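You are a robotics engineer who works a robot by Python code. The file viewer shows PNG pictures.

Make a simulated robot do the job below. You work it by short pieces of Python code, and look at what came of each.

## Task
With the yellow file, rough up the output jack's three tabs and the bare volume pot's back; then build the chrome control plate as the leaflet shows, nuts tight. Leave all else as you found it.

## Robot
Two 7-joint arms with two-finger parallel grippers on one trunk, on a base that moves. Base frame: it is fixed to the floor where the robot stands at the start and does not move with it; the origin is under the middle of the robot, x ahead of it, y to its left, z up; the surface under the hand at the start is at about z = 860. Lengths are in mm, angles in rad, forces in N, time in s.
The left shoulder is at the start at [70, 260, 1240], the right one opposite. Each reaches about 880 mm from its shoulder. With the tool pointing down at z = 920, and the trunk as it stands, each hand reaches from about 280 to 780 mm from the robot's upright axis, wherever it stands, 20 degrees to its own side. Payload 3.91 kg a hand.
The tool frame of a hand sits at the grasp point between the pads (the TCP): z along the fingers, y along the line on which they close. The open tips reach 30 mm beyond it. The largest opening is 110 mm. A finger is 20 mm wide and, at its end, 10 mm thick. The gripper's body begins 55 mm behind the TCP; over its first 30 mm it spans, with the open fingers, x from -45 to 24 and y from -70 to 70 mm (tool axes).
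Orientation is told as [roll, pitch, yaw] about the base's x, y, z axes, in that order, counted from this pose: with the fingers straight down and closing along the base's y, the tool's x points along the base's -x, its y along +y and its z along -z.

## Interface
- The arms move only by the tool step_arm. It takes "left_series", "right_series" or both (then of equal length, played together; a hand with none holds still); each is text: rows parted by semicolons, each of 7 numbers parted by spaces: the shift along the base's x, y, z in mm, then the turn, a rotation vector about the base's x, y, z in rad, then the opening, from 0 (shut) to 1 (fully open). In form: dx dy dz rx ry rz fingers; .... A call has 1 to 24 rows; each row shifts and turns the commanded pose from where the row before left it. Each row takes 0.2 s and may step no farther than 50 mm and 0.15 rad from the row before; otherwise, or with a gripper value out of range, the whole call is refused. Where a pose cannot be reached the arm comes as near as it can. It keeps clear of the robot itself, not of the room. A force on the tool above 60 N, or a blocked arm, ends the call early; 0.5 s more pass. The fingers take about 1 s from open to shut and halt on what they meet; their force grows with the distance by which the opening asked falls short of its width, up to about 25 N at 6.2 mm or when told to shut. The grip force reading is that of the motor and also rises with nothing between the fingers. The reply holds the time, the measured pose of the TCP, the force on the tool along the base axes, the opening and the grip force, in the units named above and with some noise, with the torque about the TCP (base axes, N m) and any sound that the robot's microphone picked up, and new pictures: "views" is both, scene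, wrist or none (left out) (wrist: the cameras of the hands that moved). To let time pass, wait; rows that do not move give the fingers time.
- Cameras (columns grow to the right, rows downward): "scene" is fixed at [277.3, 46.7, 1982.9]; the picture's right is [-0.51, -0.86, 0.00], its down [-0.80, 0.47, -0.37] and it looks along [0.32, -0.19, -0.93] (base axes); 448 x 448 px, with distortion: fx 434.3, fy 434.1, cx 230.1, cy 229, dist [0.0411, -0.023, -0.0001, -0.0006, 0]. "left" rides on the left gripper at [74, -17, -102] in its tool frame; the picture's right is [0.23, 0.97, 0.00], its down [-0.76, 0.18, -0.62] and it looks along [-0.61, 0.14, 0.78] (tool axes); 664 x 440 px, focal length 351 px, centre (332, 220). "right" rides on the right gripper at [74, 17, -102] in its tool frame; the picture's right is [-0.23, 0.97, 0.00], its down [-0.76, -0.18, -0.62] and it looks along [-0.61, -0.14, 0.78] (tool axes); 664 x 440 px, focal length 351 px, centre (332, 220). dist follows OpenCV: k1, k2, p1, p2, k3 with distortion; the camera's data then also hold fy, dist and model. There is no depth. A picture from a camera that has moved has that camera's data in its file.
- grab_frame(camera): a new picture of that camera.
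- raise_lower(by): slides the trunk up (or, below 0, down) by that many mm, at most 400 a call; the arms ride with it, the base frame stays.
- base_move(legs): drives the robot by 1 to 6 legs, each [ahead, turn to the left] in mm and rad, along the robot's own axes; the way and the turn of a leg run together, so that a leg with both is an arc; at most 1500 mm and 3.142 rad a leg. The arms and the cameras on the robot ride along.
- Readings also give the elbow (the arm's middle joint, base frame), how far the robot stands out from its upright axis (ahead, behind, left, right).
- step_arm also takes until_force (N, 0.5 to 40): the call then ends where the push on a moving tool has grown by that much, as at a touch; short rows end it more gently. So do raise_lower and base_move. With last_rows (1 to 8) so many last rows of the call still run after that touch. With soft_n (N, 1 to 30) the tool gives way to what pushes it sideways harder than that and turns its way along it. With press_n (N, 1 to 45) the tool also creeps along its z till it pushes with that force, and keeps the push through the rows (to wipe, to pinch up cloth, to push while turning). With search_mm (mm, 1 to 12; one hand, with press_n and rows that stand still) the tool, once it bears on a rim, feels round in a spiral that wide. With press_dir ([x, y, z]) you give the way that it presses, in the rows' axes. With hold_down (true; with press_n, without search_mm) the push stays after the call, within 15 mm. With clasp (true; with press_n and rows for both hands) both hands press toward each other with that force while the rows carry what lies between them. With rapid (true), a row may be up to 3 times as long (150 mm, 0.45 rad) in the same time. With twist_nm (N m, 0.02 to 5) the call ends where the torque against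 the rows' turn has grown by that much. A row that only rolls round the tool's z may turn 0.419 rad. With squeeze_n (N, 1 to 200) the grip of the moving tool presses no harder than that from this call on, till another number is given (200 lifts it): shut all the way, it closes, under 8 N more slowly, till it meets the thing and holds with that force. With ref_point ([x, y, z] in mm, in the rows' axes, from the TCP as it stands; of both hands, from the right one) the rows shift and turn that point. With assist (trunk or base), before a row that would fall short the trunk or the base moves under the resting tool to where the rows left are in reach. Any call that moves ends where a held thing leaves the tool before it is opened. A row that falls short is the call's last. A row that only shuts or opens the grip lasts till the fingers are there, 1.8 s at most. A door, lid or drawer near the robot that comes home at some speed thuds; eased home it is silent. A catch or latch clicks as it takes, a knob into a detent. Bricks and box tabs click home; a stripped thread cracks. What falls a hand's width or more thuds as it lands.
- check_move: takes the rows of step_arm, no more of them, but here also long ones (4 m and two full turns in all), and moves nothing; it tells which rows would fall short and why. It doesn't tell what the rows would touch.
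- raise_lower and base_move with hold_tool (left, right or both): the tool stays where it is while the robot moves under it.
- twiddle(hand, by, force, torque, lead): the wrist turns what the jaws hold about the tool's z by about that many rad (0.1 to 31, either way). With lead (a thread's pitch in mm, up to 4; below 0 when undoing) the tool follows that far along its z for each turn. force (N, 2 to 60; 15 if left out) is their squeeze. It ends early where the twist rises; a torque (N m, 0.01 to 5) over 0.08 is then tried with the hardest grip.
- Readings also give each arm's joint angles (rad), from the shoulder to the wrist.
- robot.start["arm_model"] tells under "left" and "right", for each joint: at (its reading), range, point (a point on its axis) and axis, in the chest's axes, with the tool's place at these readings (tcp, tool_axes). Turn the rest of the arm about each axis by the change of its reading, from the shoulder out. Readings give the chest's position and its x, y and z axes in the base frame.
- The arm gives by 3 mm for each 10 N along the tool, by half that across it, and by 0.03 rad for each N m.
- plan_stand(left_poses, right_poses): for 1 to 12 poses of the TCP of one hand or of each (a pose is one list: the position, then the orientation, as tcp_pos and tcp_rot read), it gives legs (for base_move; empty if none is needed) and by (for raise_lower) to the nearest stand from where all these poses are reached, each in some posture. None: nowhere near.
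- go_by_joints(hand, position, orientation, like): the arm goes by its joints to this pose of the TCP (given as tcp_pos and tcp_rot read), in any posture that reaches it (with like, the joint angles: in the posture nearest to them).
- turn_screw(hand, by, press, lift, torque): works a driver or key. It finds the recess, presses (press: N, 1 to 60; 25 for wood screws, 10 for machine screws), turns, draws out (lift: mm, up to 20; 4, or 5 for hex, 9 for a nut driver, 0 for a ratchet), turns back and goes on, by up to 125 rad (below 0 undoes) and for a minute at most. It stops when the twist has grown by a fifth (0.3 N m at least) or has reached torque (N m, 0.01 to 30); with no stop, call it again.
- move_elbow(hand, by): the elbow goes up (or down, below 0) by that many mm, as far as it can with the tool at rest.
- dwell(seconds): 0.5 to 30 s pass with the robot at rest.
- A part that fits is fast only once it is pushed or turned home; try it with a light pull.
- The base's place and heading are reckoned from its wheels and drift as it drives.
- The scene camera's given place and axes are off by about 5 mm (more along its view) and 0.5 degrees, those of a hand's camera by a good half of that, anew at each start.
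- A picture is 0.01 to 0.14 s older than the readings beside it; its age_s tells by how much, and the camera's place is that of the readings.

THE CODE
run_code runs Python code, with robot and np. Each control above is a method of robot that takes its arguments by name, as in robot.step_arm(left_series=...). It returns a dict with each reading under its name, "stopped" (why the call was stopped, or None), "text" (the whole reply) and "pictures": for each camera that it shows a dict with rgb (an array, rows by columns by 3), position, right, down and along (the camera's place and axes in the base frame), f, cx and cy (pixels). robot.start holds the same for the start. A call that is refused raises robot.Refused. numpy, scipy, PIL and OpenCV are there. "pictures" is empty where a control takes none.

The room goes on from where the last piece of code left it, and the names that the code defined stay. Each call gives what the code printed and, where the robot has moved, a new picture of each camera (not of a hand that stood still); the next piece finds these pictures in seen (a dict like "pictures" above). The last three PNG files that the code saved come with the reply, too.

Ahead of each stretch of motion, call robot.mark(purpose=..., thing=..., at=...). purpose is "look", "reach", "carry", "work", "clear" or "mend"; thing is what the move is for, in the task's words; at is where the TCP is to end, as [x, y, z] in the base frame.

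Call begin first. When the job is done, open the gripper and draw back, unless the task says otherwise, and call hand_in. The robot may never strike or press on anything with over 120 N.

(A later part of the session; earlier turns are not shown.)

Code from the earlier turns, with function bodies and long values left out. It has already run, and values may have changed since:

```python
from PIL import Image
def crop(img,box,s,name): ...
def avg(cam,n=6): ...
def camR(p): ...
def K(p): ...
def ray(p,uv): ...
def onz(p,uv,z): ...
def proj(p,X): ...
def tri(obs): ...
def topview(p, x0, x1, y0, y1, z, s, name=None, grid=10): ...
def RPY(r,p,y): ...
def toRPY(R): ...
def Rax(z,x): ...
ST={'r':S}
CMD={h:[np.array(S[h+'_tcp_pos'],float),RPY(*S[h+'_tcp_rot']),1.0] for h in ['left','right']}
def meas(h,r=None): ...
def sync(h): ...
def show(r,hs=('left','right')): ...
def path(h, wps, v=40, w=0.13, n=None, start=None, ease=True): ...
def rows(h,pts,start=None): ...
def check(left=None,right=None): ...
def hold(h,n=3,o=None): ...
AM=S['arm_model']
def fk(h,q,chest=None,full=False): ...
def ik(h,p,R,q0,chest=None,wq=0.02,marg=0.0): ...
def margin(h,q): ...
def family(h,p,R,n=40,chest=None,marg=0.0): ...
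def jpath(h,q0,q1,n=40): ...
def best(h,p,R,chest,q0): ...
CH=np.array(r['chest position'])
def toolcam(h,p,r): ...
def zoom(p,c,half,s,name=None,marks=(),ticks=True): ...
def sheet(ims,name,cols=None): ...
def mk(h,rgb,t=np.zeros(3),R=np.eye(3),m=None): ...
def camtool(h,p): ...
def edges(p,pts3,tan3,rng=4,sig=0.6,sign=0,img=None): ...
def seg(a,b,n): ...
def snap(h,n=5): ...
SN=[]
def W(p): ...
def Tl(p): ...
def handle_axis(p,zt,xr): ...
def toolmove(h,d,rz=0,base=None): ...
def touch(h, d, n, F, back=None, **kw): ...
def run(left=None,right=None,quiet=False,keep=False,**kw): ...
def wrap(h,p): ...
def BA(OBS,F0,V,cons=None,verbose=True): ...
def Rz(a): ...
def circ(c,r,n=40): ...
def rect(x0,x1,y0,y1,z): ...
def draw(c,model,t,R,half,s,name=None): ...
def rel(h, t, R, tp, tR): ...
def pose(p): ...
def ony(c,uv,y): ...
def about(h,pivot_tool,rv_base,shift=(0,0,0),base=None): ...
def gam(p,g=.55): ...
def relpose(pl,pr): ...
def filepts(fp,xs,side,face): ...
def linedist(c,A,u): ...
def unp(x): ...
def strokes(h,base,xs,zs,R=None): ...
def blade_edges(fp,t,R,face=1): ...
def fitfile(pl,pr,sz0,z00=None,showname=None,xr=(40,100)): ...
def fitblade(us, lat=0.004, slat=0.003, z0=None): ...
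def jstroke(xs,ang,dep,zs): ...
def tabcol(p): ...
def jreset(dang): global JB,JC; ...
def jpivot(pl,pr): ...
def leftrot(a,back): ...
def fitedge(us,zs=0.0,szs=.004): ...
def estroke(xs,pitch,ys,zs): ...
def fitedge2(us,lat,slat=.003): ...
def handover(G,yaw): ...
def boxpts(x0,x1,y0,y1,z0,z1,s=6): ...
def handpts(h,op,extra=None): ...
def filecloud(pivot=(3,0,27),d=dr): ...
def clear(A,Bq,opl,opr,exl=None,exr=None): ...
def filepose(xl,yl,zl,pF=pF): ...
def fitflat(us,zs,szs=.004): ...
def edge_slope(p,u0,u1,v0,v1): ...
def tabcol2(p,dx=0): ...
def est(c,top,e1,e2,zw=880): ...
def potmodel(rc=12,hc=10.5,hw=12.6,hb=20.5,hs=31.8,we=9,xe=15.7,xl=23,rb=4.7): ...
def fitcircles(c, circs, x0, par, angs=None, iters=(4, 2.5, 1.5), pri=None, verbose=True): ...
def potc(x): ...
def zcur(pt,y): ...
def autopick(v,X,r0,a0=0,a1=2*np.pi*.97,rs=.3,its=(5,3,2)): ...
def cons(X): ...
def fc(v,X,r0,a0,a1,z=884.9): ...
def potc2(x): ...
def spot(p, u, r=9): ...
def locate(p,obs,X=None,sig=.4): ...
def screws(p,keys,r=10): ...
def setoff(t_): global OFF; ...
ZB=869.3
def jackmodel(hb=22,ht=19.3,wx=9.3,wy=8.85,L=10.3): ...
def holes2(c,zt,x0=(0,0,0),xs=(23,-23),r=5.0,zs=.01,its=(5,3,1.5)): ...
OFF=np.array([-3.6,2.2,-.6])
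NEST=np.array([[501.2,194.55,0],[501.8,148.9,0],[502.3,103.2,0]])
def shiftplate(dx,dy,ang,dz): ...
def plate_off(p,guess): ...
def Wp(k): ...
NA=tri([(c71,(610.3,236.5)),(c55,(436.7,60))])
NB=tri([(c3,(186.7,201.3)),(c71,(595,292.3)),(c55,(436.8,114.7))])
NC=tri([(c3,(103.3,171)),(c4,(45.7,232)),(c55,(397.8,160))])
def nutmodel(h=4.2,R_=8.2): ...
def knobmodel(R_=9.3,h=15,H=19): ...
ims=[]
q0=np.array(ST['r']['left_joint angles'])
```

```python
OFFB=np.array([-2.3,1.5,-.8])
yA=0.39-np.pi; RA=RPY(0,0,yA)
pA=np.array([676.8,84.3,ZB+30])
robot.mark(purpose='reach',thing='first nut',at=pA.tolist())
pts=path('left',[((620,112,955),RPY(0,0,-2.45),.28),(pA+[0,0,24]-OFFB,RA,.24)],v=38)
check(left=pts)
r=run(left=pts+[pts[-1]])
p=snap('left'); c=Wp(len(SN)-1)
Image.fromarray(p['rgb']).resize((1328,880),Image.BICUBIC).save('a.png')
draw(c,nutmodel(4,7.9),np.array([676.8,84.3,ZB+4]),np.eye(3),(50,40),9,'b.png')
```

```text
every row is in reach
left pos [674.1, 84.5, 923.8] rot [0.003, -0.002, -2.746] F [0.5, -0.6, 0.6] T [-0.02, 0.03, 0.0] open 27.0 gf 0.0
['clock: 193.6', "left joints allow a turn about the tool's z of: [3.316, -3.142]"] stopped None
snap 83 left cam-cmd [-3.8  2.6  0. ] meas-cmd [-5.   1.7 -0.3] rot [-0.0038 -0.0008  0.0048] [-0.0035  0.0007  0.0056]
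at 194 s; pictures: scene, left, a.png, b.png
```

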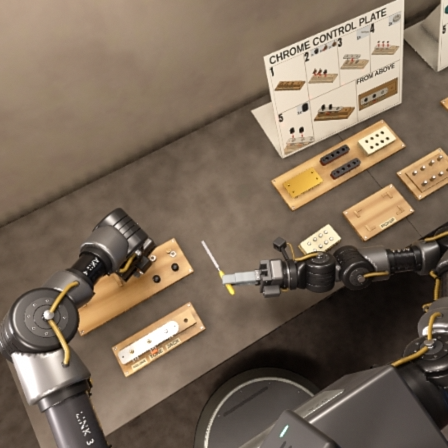

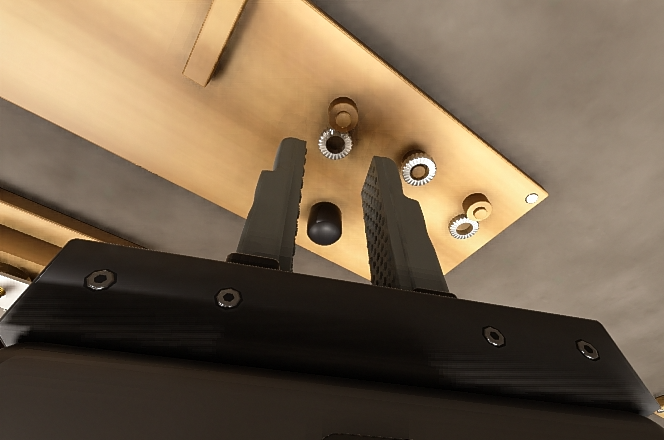

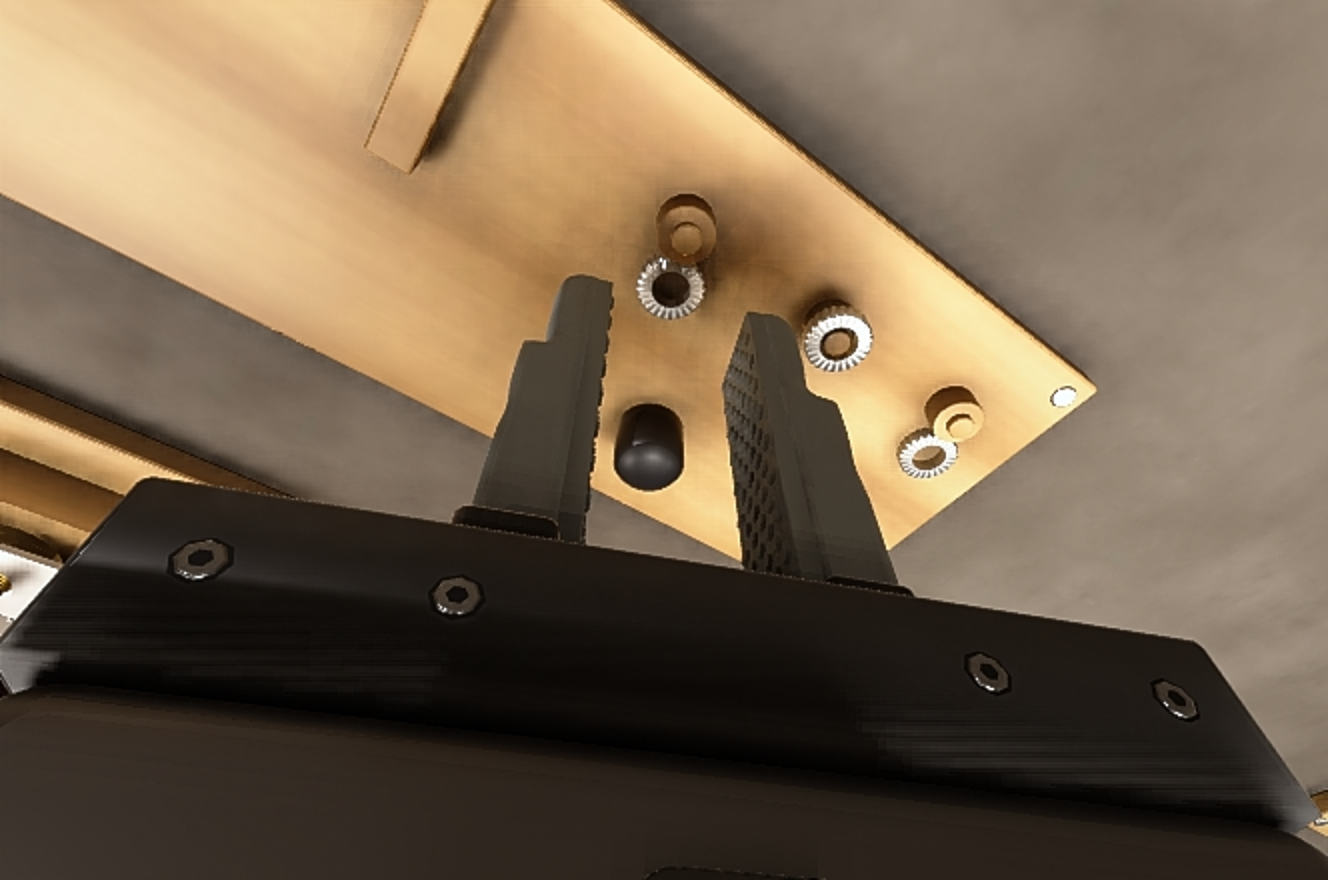

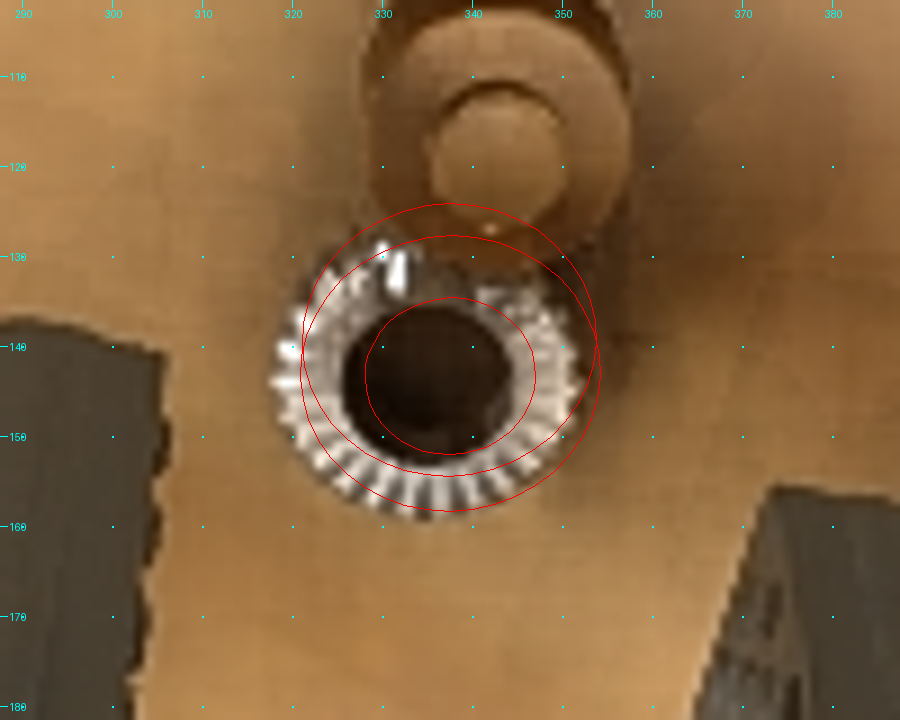

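```python
k=len(SN)-1; c=Wp(k); t_,R_=pose(SN[k]); print('tool',t_.round(2))
def fitnut(c,uv,ztop,full=False):
    X=onz(c,uv,ztop); v=c['position']-X; a=np.arctan2(v[1],v[0])
    f=lambda x:[((x[0],x[1],ztop),x[2],a+1.2,a+2*np.pi-1.2),((x[0],x[1],ztop),x[3],0,6.2)]
    x,E=fitcircles(c,f,[X[0],X[1],7.9,4.6],[3,3,.5,.5],iters=(2.5,1.8,1.5)); return x
xa=fitnut(c,(335,144.3),ZB+4); xb=fitnut(c,(419,171.5),880.5); xc=fitnut(c,(464,228.5),ZB+4)
print('peg A',onz(c,(342.7,119.5),879.5), 'peg C',onz(c,(480,213),879.5))
ims=[draw(c,nutmodel(4,7.9),np.array([x[0],x[1],z]),np.eye(3),(30,30),8) for x,z in ((xa,ZB+4),(xb,880.5),(xc,ZB+4))]
sheet(ims,'a.png')
ct=Tl(SN[k]); o=27/2
mk_=[proj(ct,np.array([[10,s*o,0],[10,s*o,30],[-10,s*o,30],[-10,s*o,0]])) for s in (1,-1)]+[proj(ct,np.array([[10,s*o,30],[10,s*(o+10),30],[10,s*(o+10),0]])) for s in (1,-1)]
zoom(gam(SN[k]),(340,180),(80,55),8,'b.png',marks=mk_)
```

```text
tool [674.7   84.93 923.96]
[675.72  85.03   7.68   4.62] [0.05 0.05 0.05 0.04] rms 0.34
[690.41  46.1    7.62   4.58] [0.05 0.05 0.06 0.04] rms 0.41
[676.15  -5.5    7.68   4.59] [0.06 0.07 0.07 0.06] rms 0.27
peg A [689.65733937  91.0961037  879.5       ] peg C [690.79443002   1.432026   879.5       ]
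at 194 s; pictures: a.png, b.png
```

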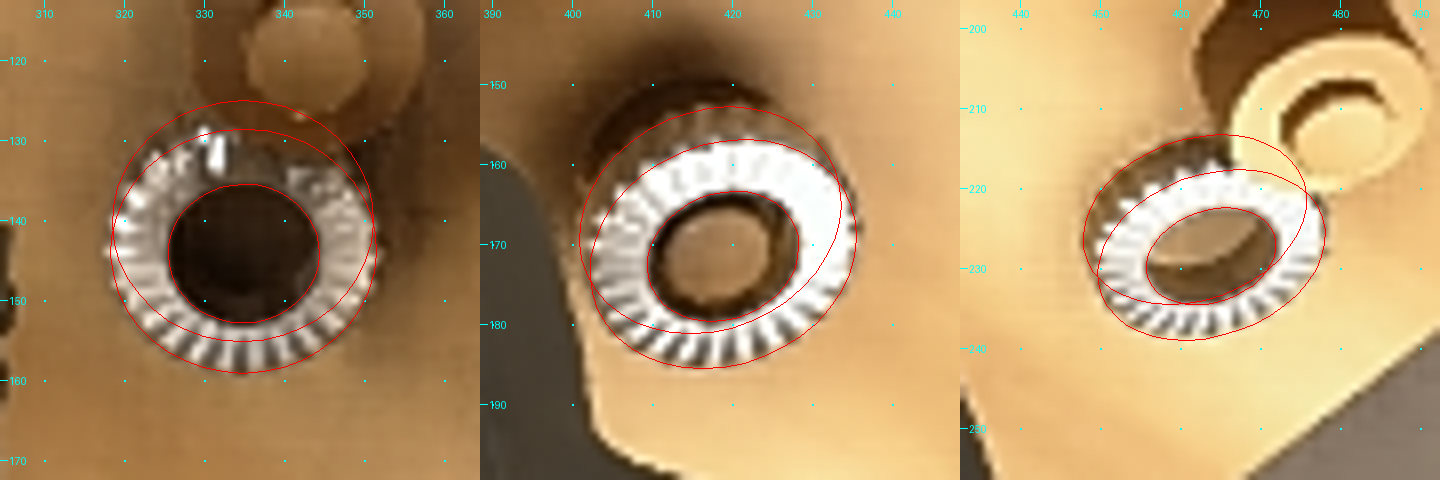

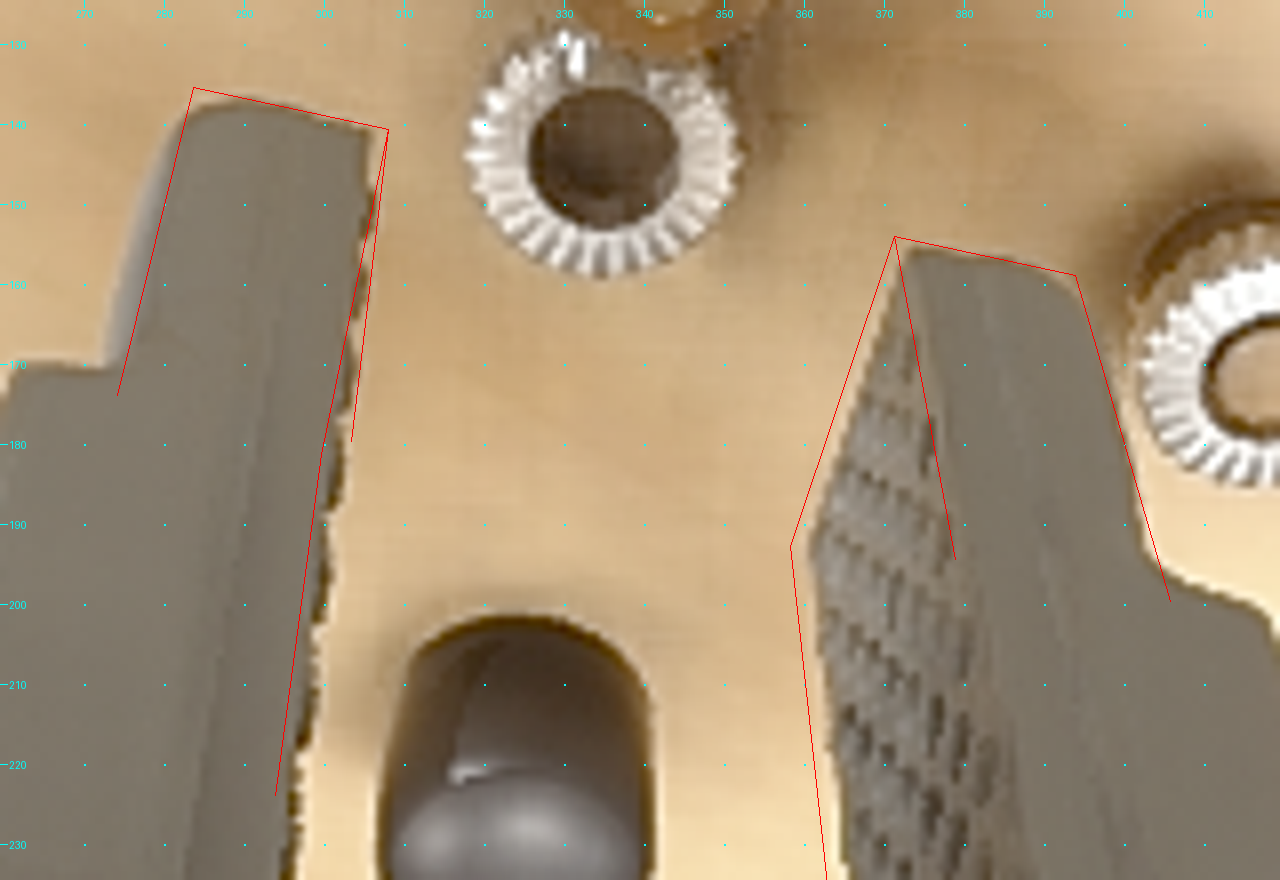

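```python
setoff(t_)
tgt=np.array([xa[0],xa[1],ZB+30+4])
pts=path('left',[(tgt-OFF,RA,.22)],v=8)
r=run(left=pts+[pts[-1]],until_force=4,keep=(0,0,1))
p=snap('left'); k=len(SN)-1; c=Wp(k); t_,R_=pose(p); print(t_)
xa=fitnut(c,proj(c,(xa[0],xa[1],ZB+4)),ZB+4); print('nut in tool',R_.T@(np.array([xa[0],xa[1],ZB+4])-t_))
draw(gam(c),nutmodel(4,7.9),np.array([xa[0],xa[1],ZB+4]),np.eye(3),(60,45),8,'a.png')
```

```text
OFF [-4.4   2.13 -0.14]
left pos [676.8, 84.4, 902.1] rot [0.003, -0.002, -2.744] F [0.5, 0.1, -0.9] T [-0.01, -0.01, -0.01] open 24.2 gf 0.1
['clock: 195.5', "left joints allow a turn about the tool's z of: [3.316, -3.142]"] stopped None
snap 84 left cam-cmd [-3.5  1.2 -0.2] meas-cmd [-3.3  1.5 -1.3] rot [-0.0038 -0.0003  0.0074] [-0.0035  0.0007  0.0076]
[676.68816671  84.24822652 902.67575085]
[676.36  84.79   7.85   4.6 ] [0.05 0.05 0.07 0.04] rms 0.43
nut in tool [-0.04798583 -0.72955419 29.37361811]
at 195 s; pictures: scene, left, a.png
```

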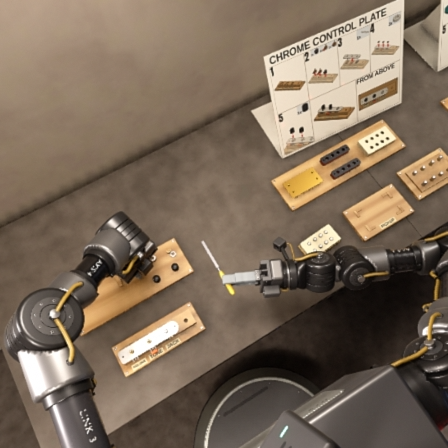

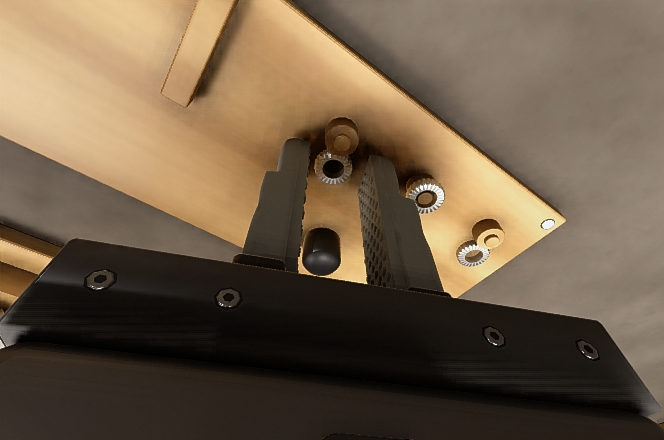

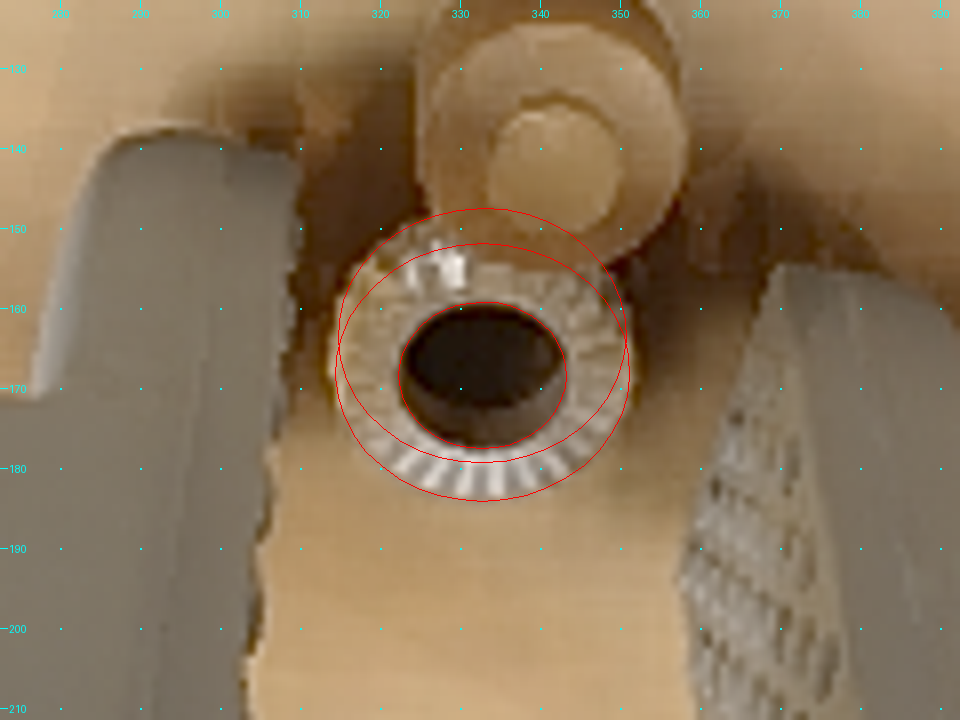

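```python
p0=CMD['left'][0].copy(); sh=RA@np.array([0,-.5,0])
pts=[(p0+sh*min(1,(i+1)/3)+[0,0,-.5*(i+1)],RA,.22) for i in range(11)]
r=run(left=pts,until_force=2.5,keep=(0,0,1)); print(r['text'][-400:]); print(CMD['left'][0]-p0)
p=snap('left'); k=len(SN)-1; c=Wp(k); t_,R_=pose(p); print(t_)
xa2=fitnut(c,proj(c,(xa[0],xa[1],ZB+4)),ZB+4); print('nut in tool',R_.T@(np.array([xa2[0],xa2[1],ZB+4])-t_))
```

```text
left pos [675.1, 85.5, 900.1] rot [0.003, -0.002, -2.744] F [0.3, 0.4, 0.0] T [-0.01, 0.03, 0.03] open 24.5 gf 0.1
['clock: 197.5', "left joints allow a turn about the tool's z of: [3.316, -3.142]", "stopped in row 7 (left hand): the force on the tool changed by as much as was asked; the commanded pose now lies on the row's line, as far along as the tool got"] stopped stopped in row 7 (left hand): the force on the tool changed by as much as was asked; the commanded pose now lies on the row's line, as far along as the tool got
el left (down, up): [-754.0, 186.0]
robot x, y, heading: [79.3, 0.9, -0.004]
stands out: [683.0, 284.0, 331.0, 621.0]
chest position: [79.9, -0.5, 1245.2]
chest axes: [[1.0, -0.0008, -0.0001], [0.0008, 1.0, 0.0001], [0.0001, -0.0001, 1.0]]
stopped in row 7 (left hand): the force on the tool changed by as much as was asked; the commanded pose now lies on the row's line, as far along as the tool got
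[-0.19009421  0.46245453 -3.33992586]
snap 85 left cam-cmd [-2.6  2.1  0.5] meas-cmd [-4.8  2.1  0. ] rot [-0.0029 -0.0018  0.0064] [-0.0035  0.0007  0.0076]
[676.19007528  85.47542053 900.36058796]
[675.91  85.13   7.85   4.56] [0.05 0.05 0.06 0.04] rms 0.39
nut in tool [-0.37144121  0.12378874 27.06140686]
at 197 s; pictures: scene
```

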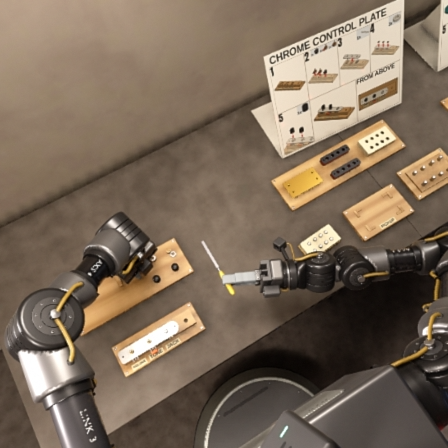

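```python
ZT_A=CMD['left'][0][2]
p0=CMD['left'][0]+[0,0,.6]
r=run(left=[(p0,RA,.22),(p0,RA,0.0),(p0,RA,0.0)],squeeze_n=200)
p=snap('left'); k=len(SN)-1; c=Wp(k); t_,R_=pose(p); print(t_)
xa2=fitnut(c,proj(c,(xa[0],xa[1],ZB+4)),ZB+4); print('nut in tool',R_.T@(np.array([xa2[0],xa2[1],ZB+4])-t_))
ims=[draw(gam(c),nutmodel(4,7.9),np.array([xa2[0],xa2[1],ZB+4]),np.eye(3),(45,40),8)]
if 12<r['left_opening']<17.5:
    robot.mark(purpose='carry',thing='first nut',at=[501.2,194.5,930])
    r=run(left=path('left',[(p0+[-1,-.4,8],RA,0),(p0+[-8,2,30],RA,0)],v=12))
    p=snap('left'); ct=Tl(p)
    ims.append(zoom(gam(p),(335,168),(45,40),8))
sheet(ims,'a.png')
```

```text
left pos [675.3, 85.3, 900.8] rot [0.003, -0.002, -2.744] F [-0.1, 0.3, 0.5] T [-0.01, -0.02, -0.02] open 14.9 gf 24.7
['clock: 198.5', "left joints allow a turn about the tool's z of: [3.316, -3.142]"] stopped None
snap 86 left cam-cmd [-4.6  2.8  2.1] meas-cmd [-4.6  1.9  0.1] rot [-0.0037  0.0008  0.0065] [-0.0035  0.0007  0.0076]
[675.31296021  85.73412976 901.80557291]
[675.01  84.99   7.78   4.66] [0.05 0.05 0.07 0.04] rms 0.43
nut in tool [-0.51316035  0.48384679 28.50829763]
left pos [668.1, 86.6, 931.3] rot [0.003, -0.002, -2.744] F [0.0, 0.1, 0.1] T [0.04, 0.01, 0.0] open 14.9 gf 25.0
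['clock: 199.9', "left joints allow a turn about the tool's z of: [3.316, -2.967]"] stopped None
snap 87 left cam-cmd [-2.   1.5  1.3] meas-cmd [-3.8  1.2  0.6] rot [-0.0023 -0.0015  0.0072] [-0.0035  0.0007  0.0076]
at 200 s; pictures: scene, left, a.png
```

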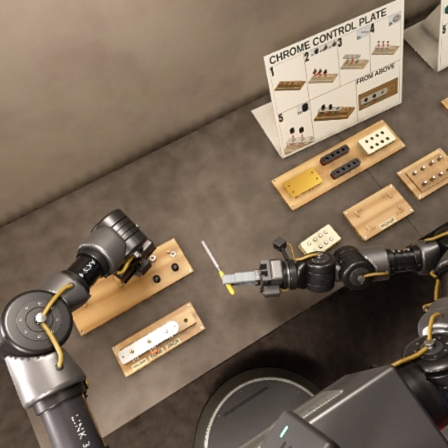

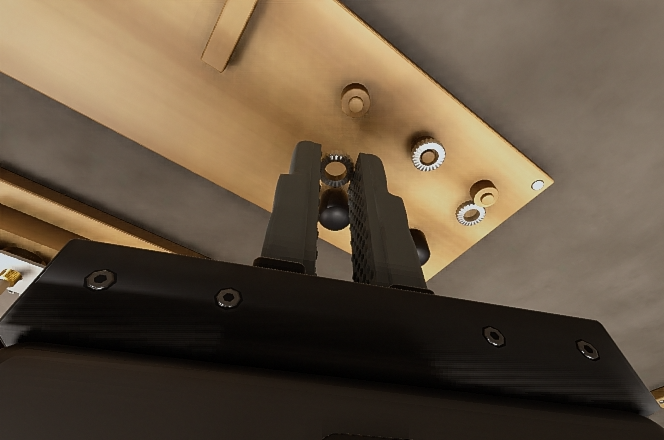

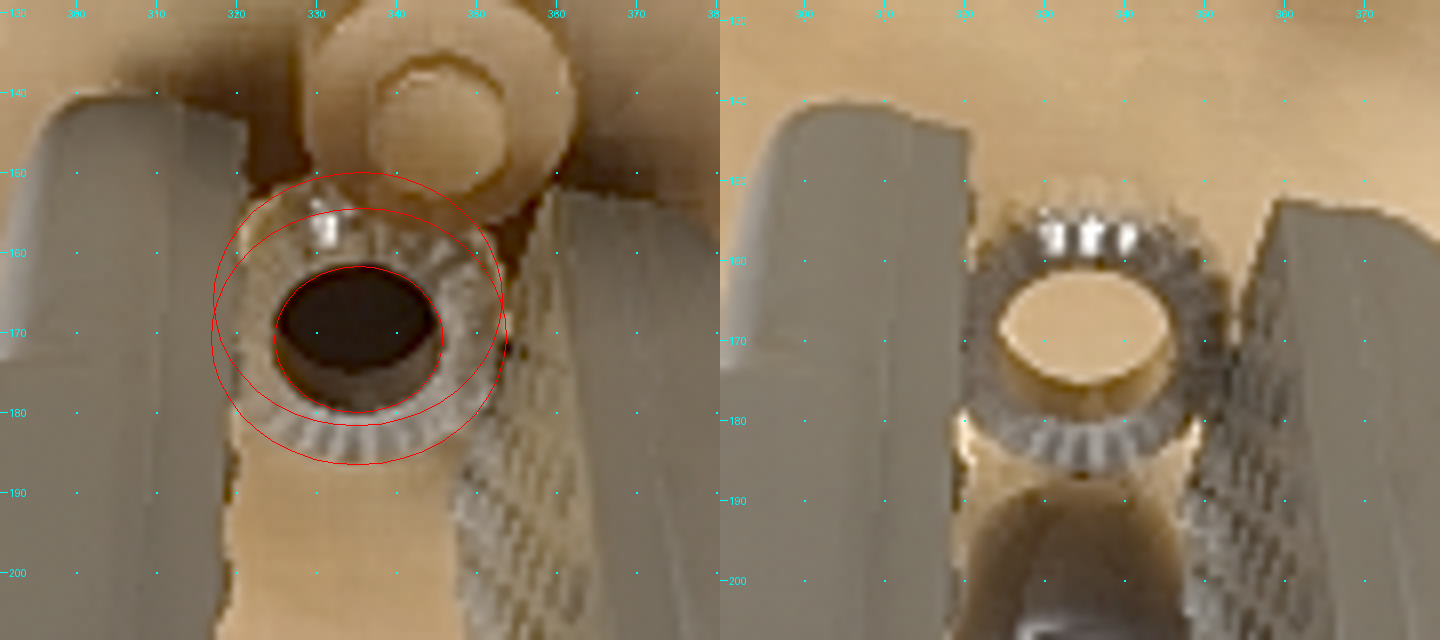

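```python
def nut_in_hand(p,zt=27.,x0=(0,0),show_=True):
    ct=Tl(p); a=np.arctan2(-17,74)
    f=lambda x:[((x[0],x[1],zt),x[2],0,6.2),((x[0],x[1],zt+x[3]),x[2],a+np.pi-.9,a+np.pi+.9),((x[0],x[1],zt),x[4],np.pi-.6,np.pi+.6)]
    x,E=fitcircles(ct,f,[x0[0],x0[1],4.62,4,7.8],[2,2,.3,.3,.3],iters=(2,1.5,1.2))
    I=zoom(gam(p),(335,168),(40,36),10,marks=[proj(ct,circ((x[0],x[1],zt),x[2])),proj(ct,circ((x[0],x[1],zt+x[3]),x[2])),proj(ct,circ((x[0],x[1],zt),x[4]))])
    return x,I
x,I=nut_in_hand(SN[87]); 
NH=np.array([x[0],x[1],31.])
# shafts
p=SN[82]; obs=screws(p,['j_fl']); c=Wp(82)
ims=[I]
for nm,zt,rr in (('volume',911.8,3),('tone',911.8,3),('jack',901.7,4.7)):
    n=NEST[nm]; 
    ims.append(zoom(p,proj(c,(n[0],n[1],903)),(20,18),20,marks=[proj(c,circ((n[0],n[1],zt),rr)),proj(c,circ((n[0],n[1],895.2),4.7)),proj(c,circ((n[0],n[1],900.8),4.7))]))
sheet(ims,'a.png',2); print(NEST)
```

```text
[0.39 0.2  4.64 4.15 7.64] [0.06 0.06 0.04 0.17 0.09] rms 0.24
Traceback (most recent call last):
  File "code105", line 13, in <module>
    n=NEST[nm];
      ~~~~^^^^
IndexError: only integers, slices (`:`), ellipsis (`...`), numpy.newaxis (`None`) and integer or boolean arrays are valid indices
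at 200 s; pictures: none, as the robot has not moved
```

```python
print(NEST)
ims=[I]
for n,zt,rr in zip(NEST,(911.8,911.8,901.7),(3,3,4.7)):
    ims.append(zoom(p,proj(c,(n[0],n[1],903)),(20,18),20,marks=[proj(c,circ((n[0],n[1],zt),rr)),proj(c,circ((n[0],n[1],895.2),4.7)),proj(c,circ((n[0],n[1],900.8),4.7))]))
sheet(ims,'a.png',2)
```

```text
[[501.2  194.55   0.  ]
 [501.8  148.9    0.  ]
 [502.3  103.2    0.  ]]
at 200 s; pictures: a.png
```

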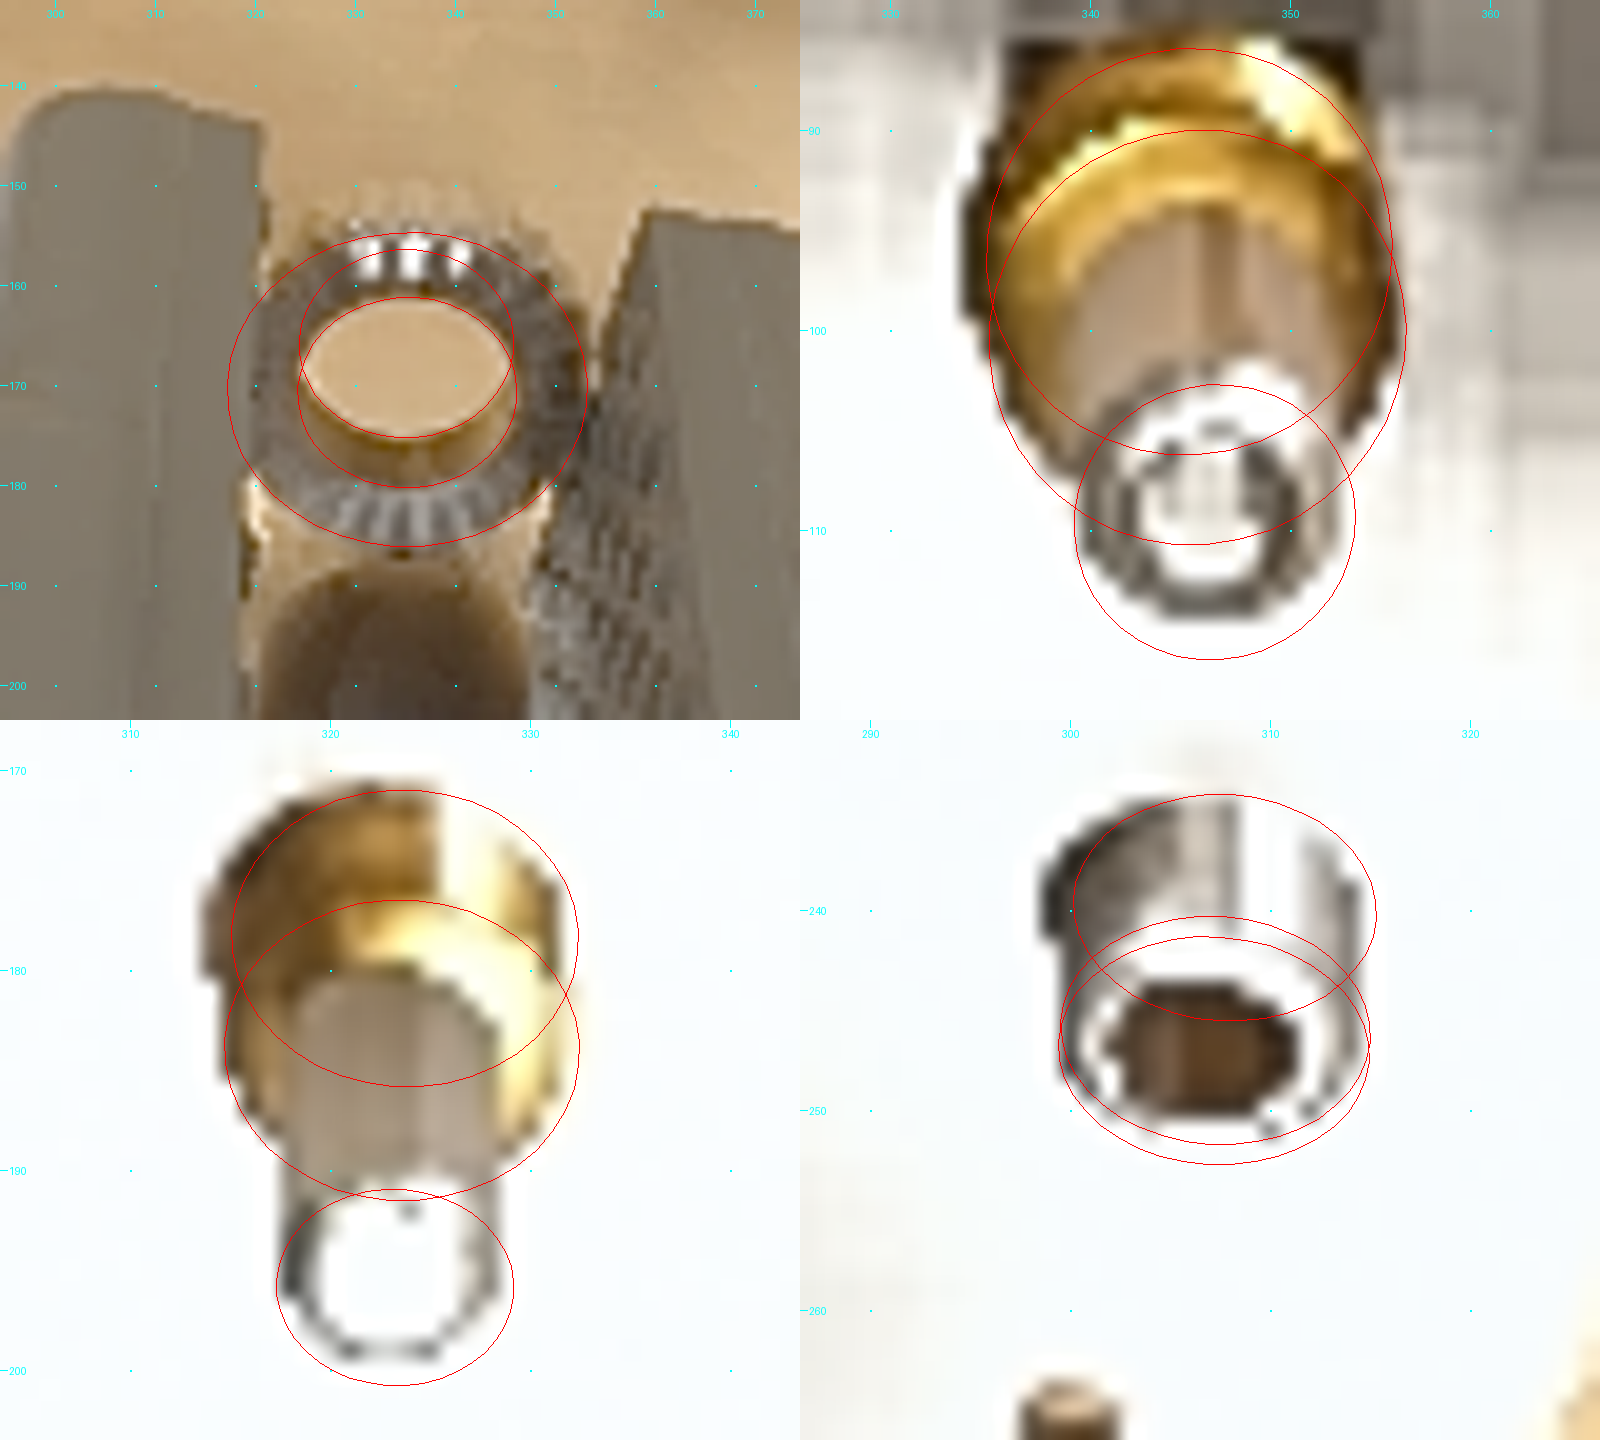

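```python
OFFJ=np.array([-4.2,1.7,.4]); RJ=RPY(0,0,-np.pi/2)
NH=np.array([.39,.2,31.])
def over(n,zb,R=RJ,nh=None):
    nh=NH if nh is None else nh
    return np.array([n[0],n[1],zb])-R@nh
tg=over(NEST[0],916)
robot.mark(purpose='carry',thing='first nut',at=over(NEST[0],900.8).tolist())
pts=path('left',[((600,135,958),RPY(0,0,-2.2),0),(tg+[4,-2,9]-OFFJ,RJ,0),(tg-OFFJ,RJ,0)],v=35)
r=run(left=pts+[pts[-1]])
p=snap('left'); k=len(SN)-1; c=Wp(k); t_,R_=pose(p); print(t_,tg)
Image.fromarray(p['rgb']).resize((1328,880),Image.BICUBIC).save('a.png')
n=NEST[0]
zoom(p,(335,160),(45,45),10,'b.png',marks=[proj(c,circ((n[0],n[1],911.8),3)),proj(c,circ((n[0],n[1],895.2),4.7)),proj(c,circ((n[0],n[1],900.8),4.7))])
pr_=snap('right'); zoom(pr_,(470,105),(70,60),9,'c.png')
```

```text
left pos [499.2, 192.1, 947.4] rot [0.003, 0.003, -1.567] F [-0.3, 0.2, 0.4] T [-0.02, -0.02, -0.01] open 14.9 gf 24.7
['clock: 202.5', "left joints allow a turn about the tool's z of: [4.712, -1.222]"] stopped None
snap 88 left cam-cmd [-5.1  0.4  1.9] meas-cmd [-6.  -0.4  0.8] rot [ 0.003  -0.0043  0.0038] [ 0.003  -0.003   0.0038]
[499.65869263 192.48578463 947.9266497 ] [501.   194.16 947.  ]
snap 89 right cam-cmd [-3.3 -1.5 -0.8] meas-cmd [-1.7 -0.6  0.1] rot [0.0015 0.005  0.0031] [-0.0008  0.0026  0.0024]
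at 203 s; pictures: scene, left, a.png, b.png, c.png
```

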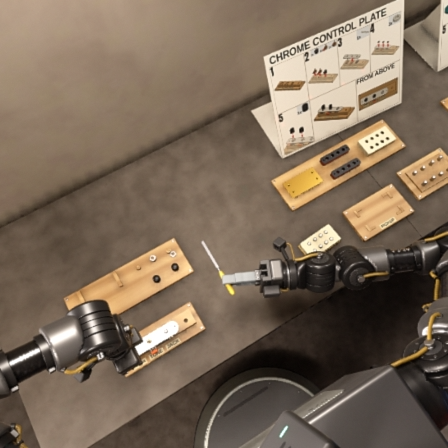

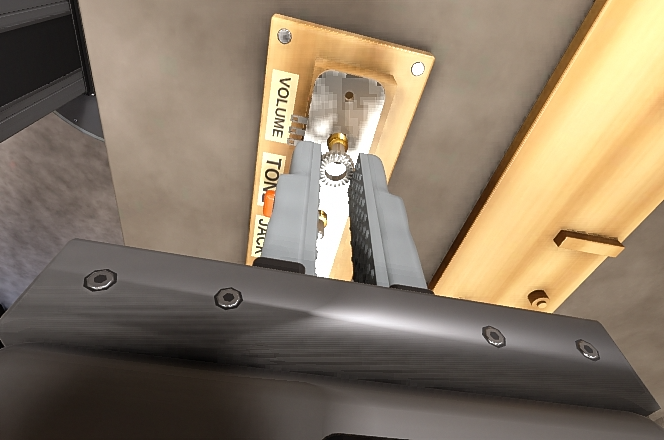

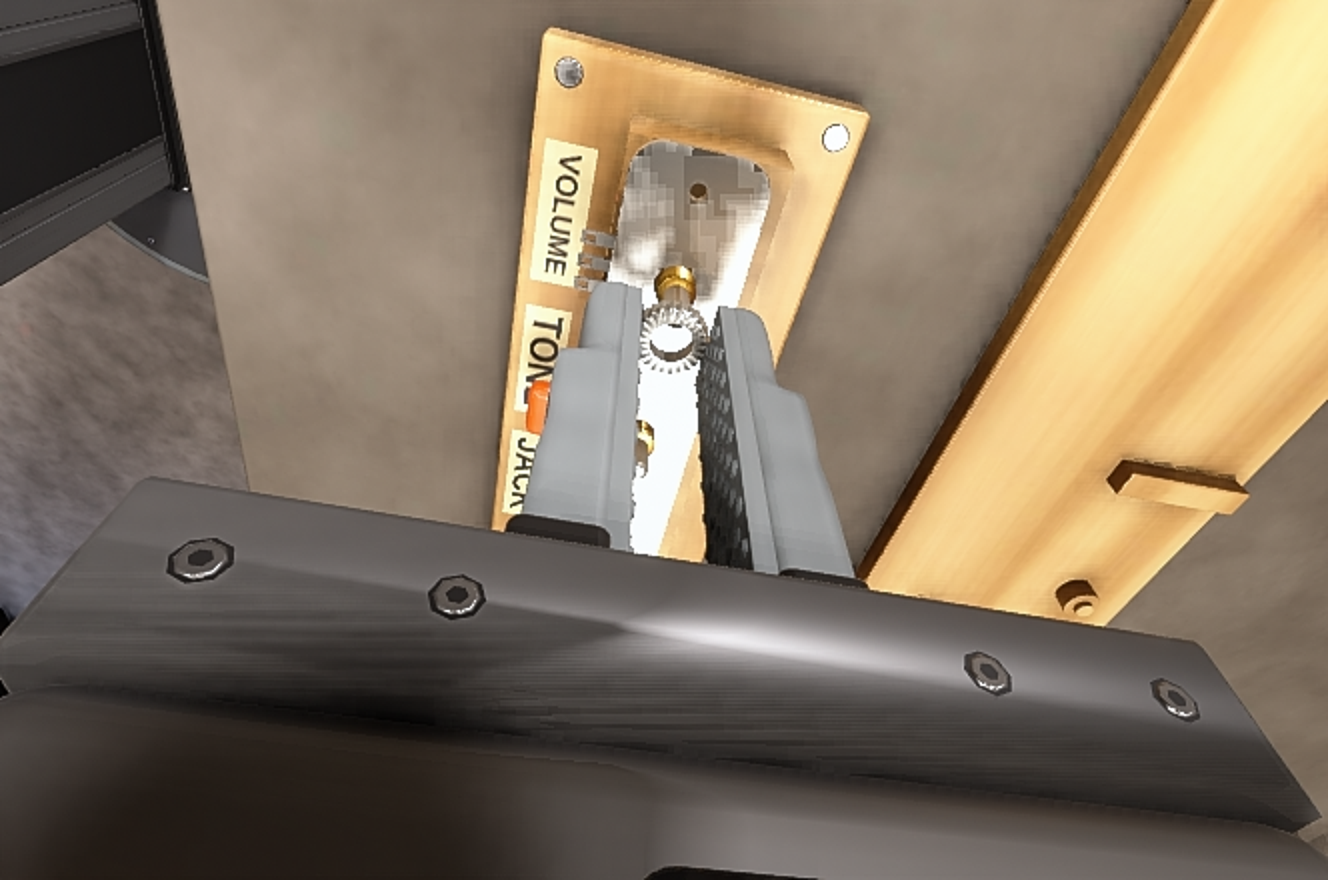

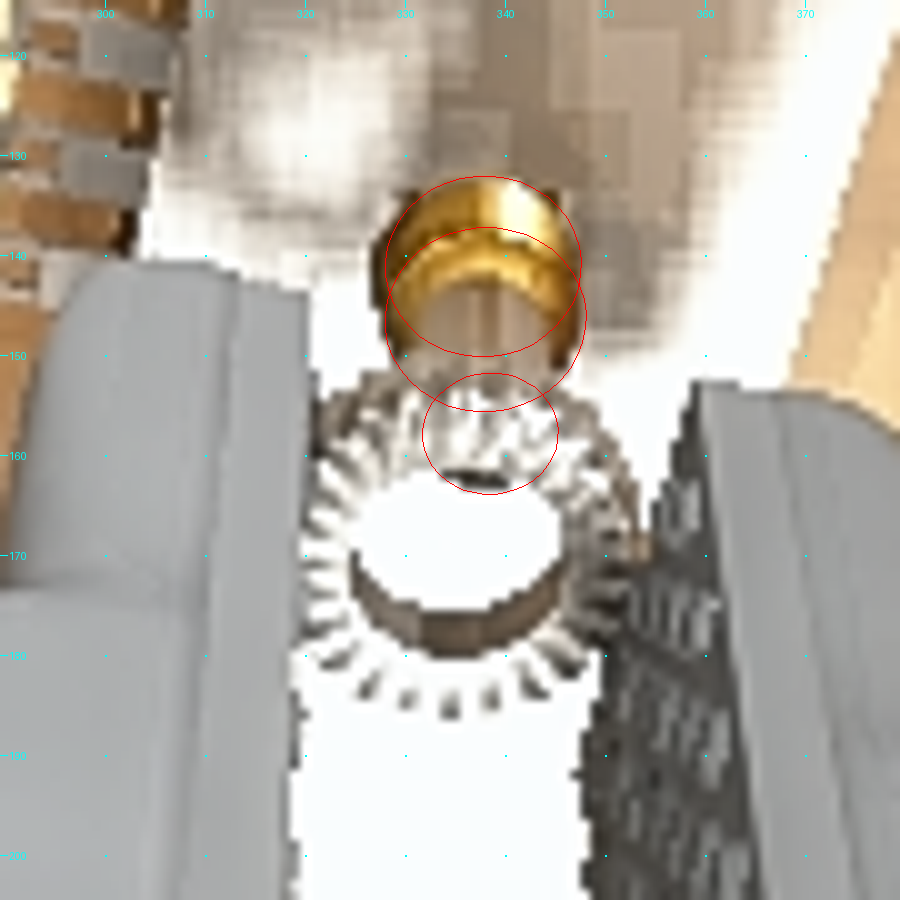

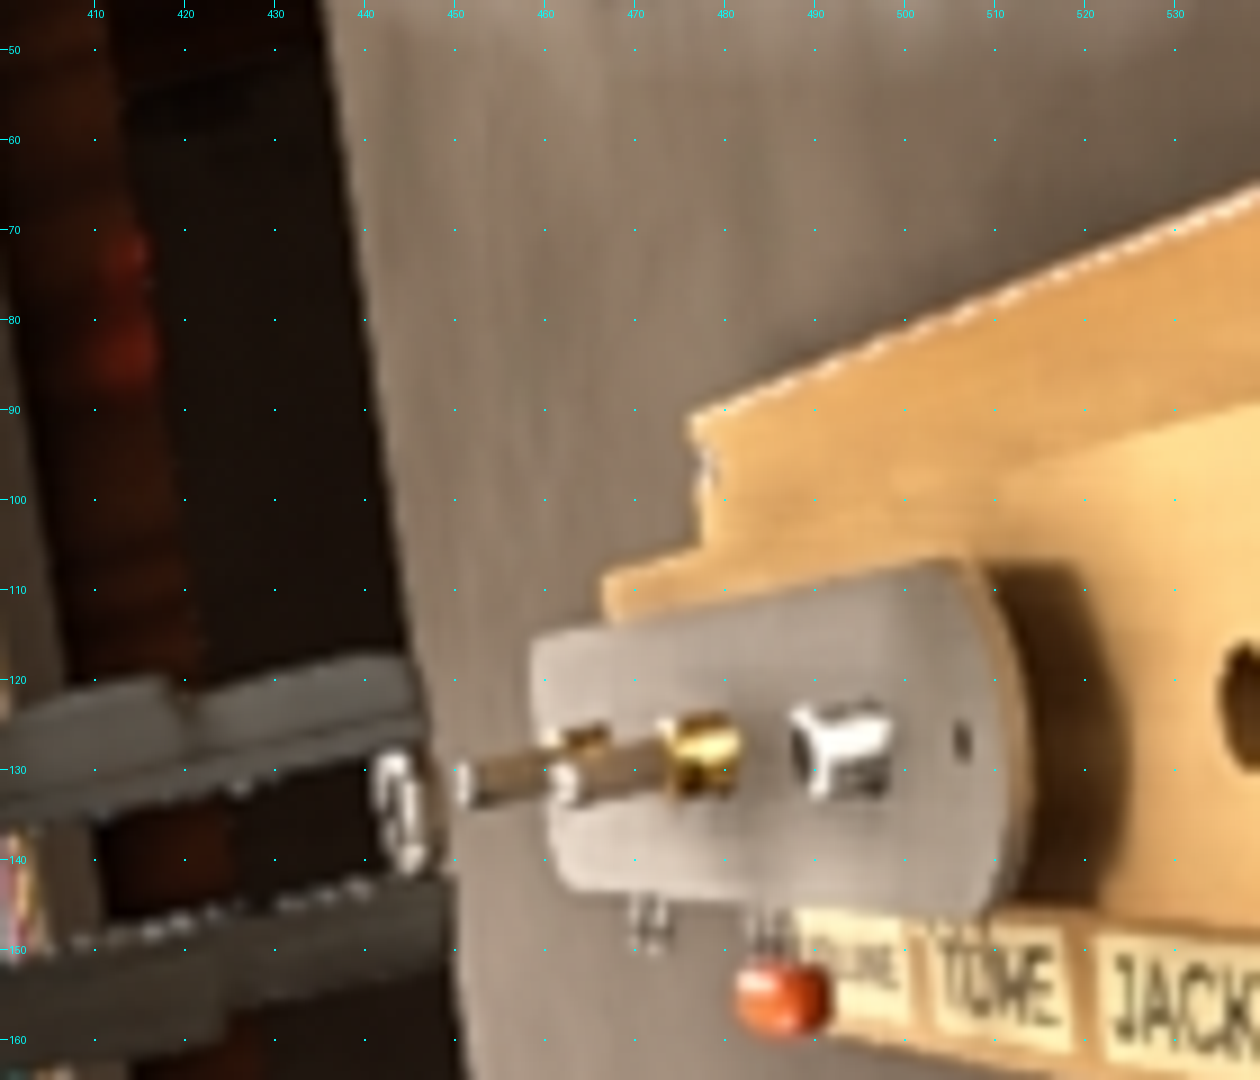

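```python
p=SN[88]; obs=screws(p,['j_fl','j_nl']); print(obs); c,t_,R_=locate(p,obs); print(t_, 'nut bottom',t_+R_@NH)
setoff(t_)
def offs(n,t_,R_,nh=None):
    nh=NH if nh is None else nh
    b=t_+R_@nh; return np.array([n[0]-b[0],n[1]-b[1],0]),b
d,b=offs(NEST[0],t_,R_); print(d,b)
p0=CMD['left'][0].copy()
pts=path('left',[(p0+d+[0,-.4,-3],RJ,0),(p0+d+[0,-.6,903.5-b[2]],RJ,0)],v=3.5)
r=run(left=pts+[pts[-1]],until_force=2.5,keep=(0,0,1))
p=snap('left'); obs=screws(p,['j_fl','j_nl']); c,t_,R_=locate(p,obs); d,b=offs(NEST[0],t_,R_); print(d,b)
n=NEST[0]
zoom(p,(335,165),(35,35),12,'b.png',marks=[proj(c,circ((n[0],n[1],911.8),3)),proj(c,circ((n[0],n[1],895.2),4.7)),proj(Tl(p),circ((NH[0],NH[1],27),4.64))])
```

```text
[('j_fl', array([417.57192993,  68.56898499])), ('j_nl', array([284.20101929,  35.49444962]))]
locate [ 0.275   0.3241 -0.039   0.0001 -0.      0.0003] [ 0.  -0.1 -0.   0.1]
[499.9337059  192.80988508 947.88765721] nut bottom [500.2452696  193.29679118 916.88994842]
OFF [-5.27  0.35  1.29]
[0.9547304  1.25320882 0.        ] [500.2452696  193.29679118 916.88994842]
left pos [501.4, 195.2, 933.9] rot [0.004, 0.003, -1.567] F [0.3, -1.3, 0.0] T [0.04, 0.0, -0.02] open 14.9 gf 25.2
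['clock: 204.1', "left joints allow a turn about the tool's z of: [4.538, -1.396]"] stopped None
snap 90 left cam-cmd [-4.   2.5  2.2] meas-cmd [-4.8  2.1  0.7] rot [ 0.0037 -0.0044  0.0033] [ 0.003  -0.004   0.0038]
locate [-0.5315 -0.0434 -0.7344 -0.0001  0.0003  0.0003] [-0.1 -0.1  0.1  0.1]
[-0.38531508 -1.31514343  0.        ] [501.58531508 195.86514343 902.91998616]
at 204 s; pictures: scene, left, b.png
```

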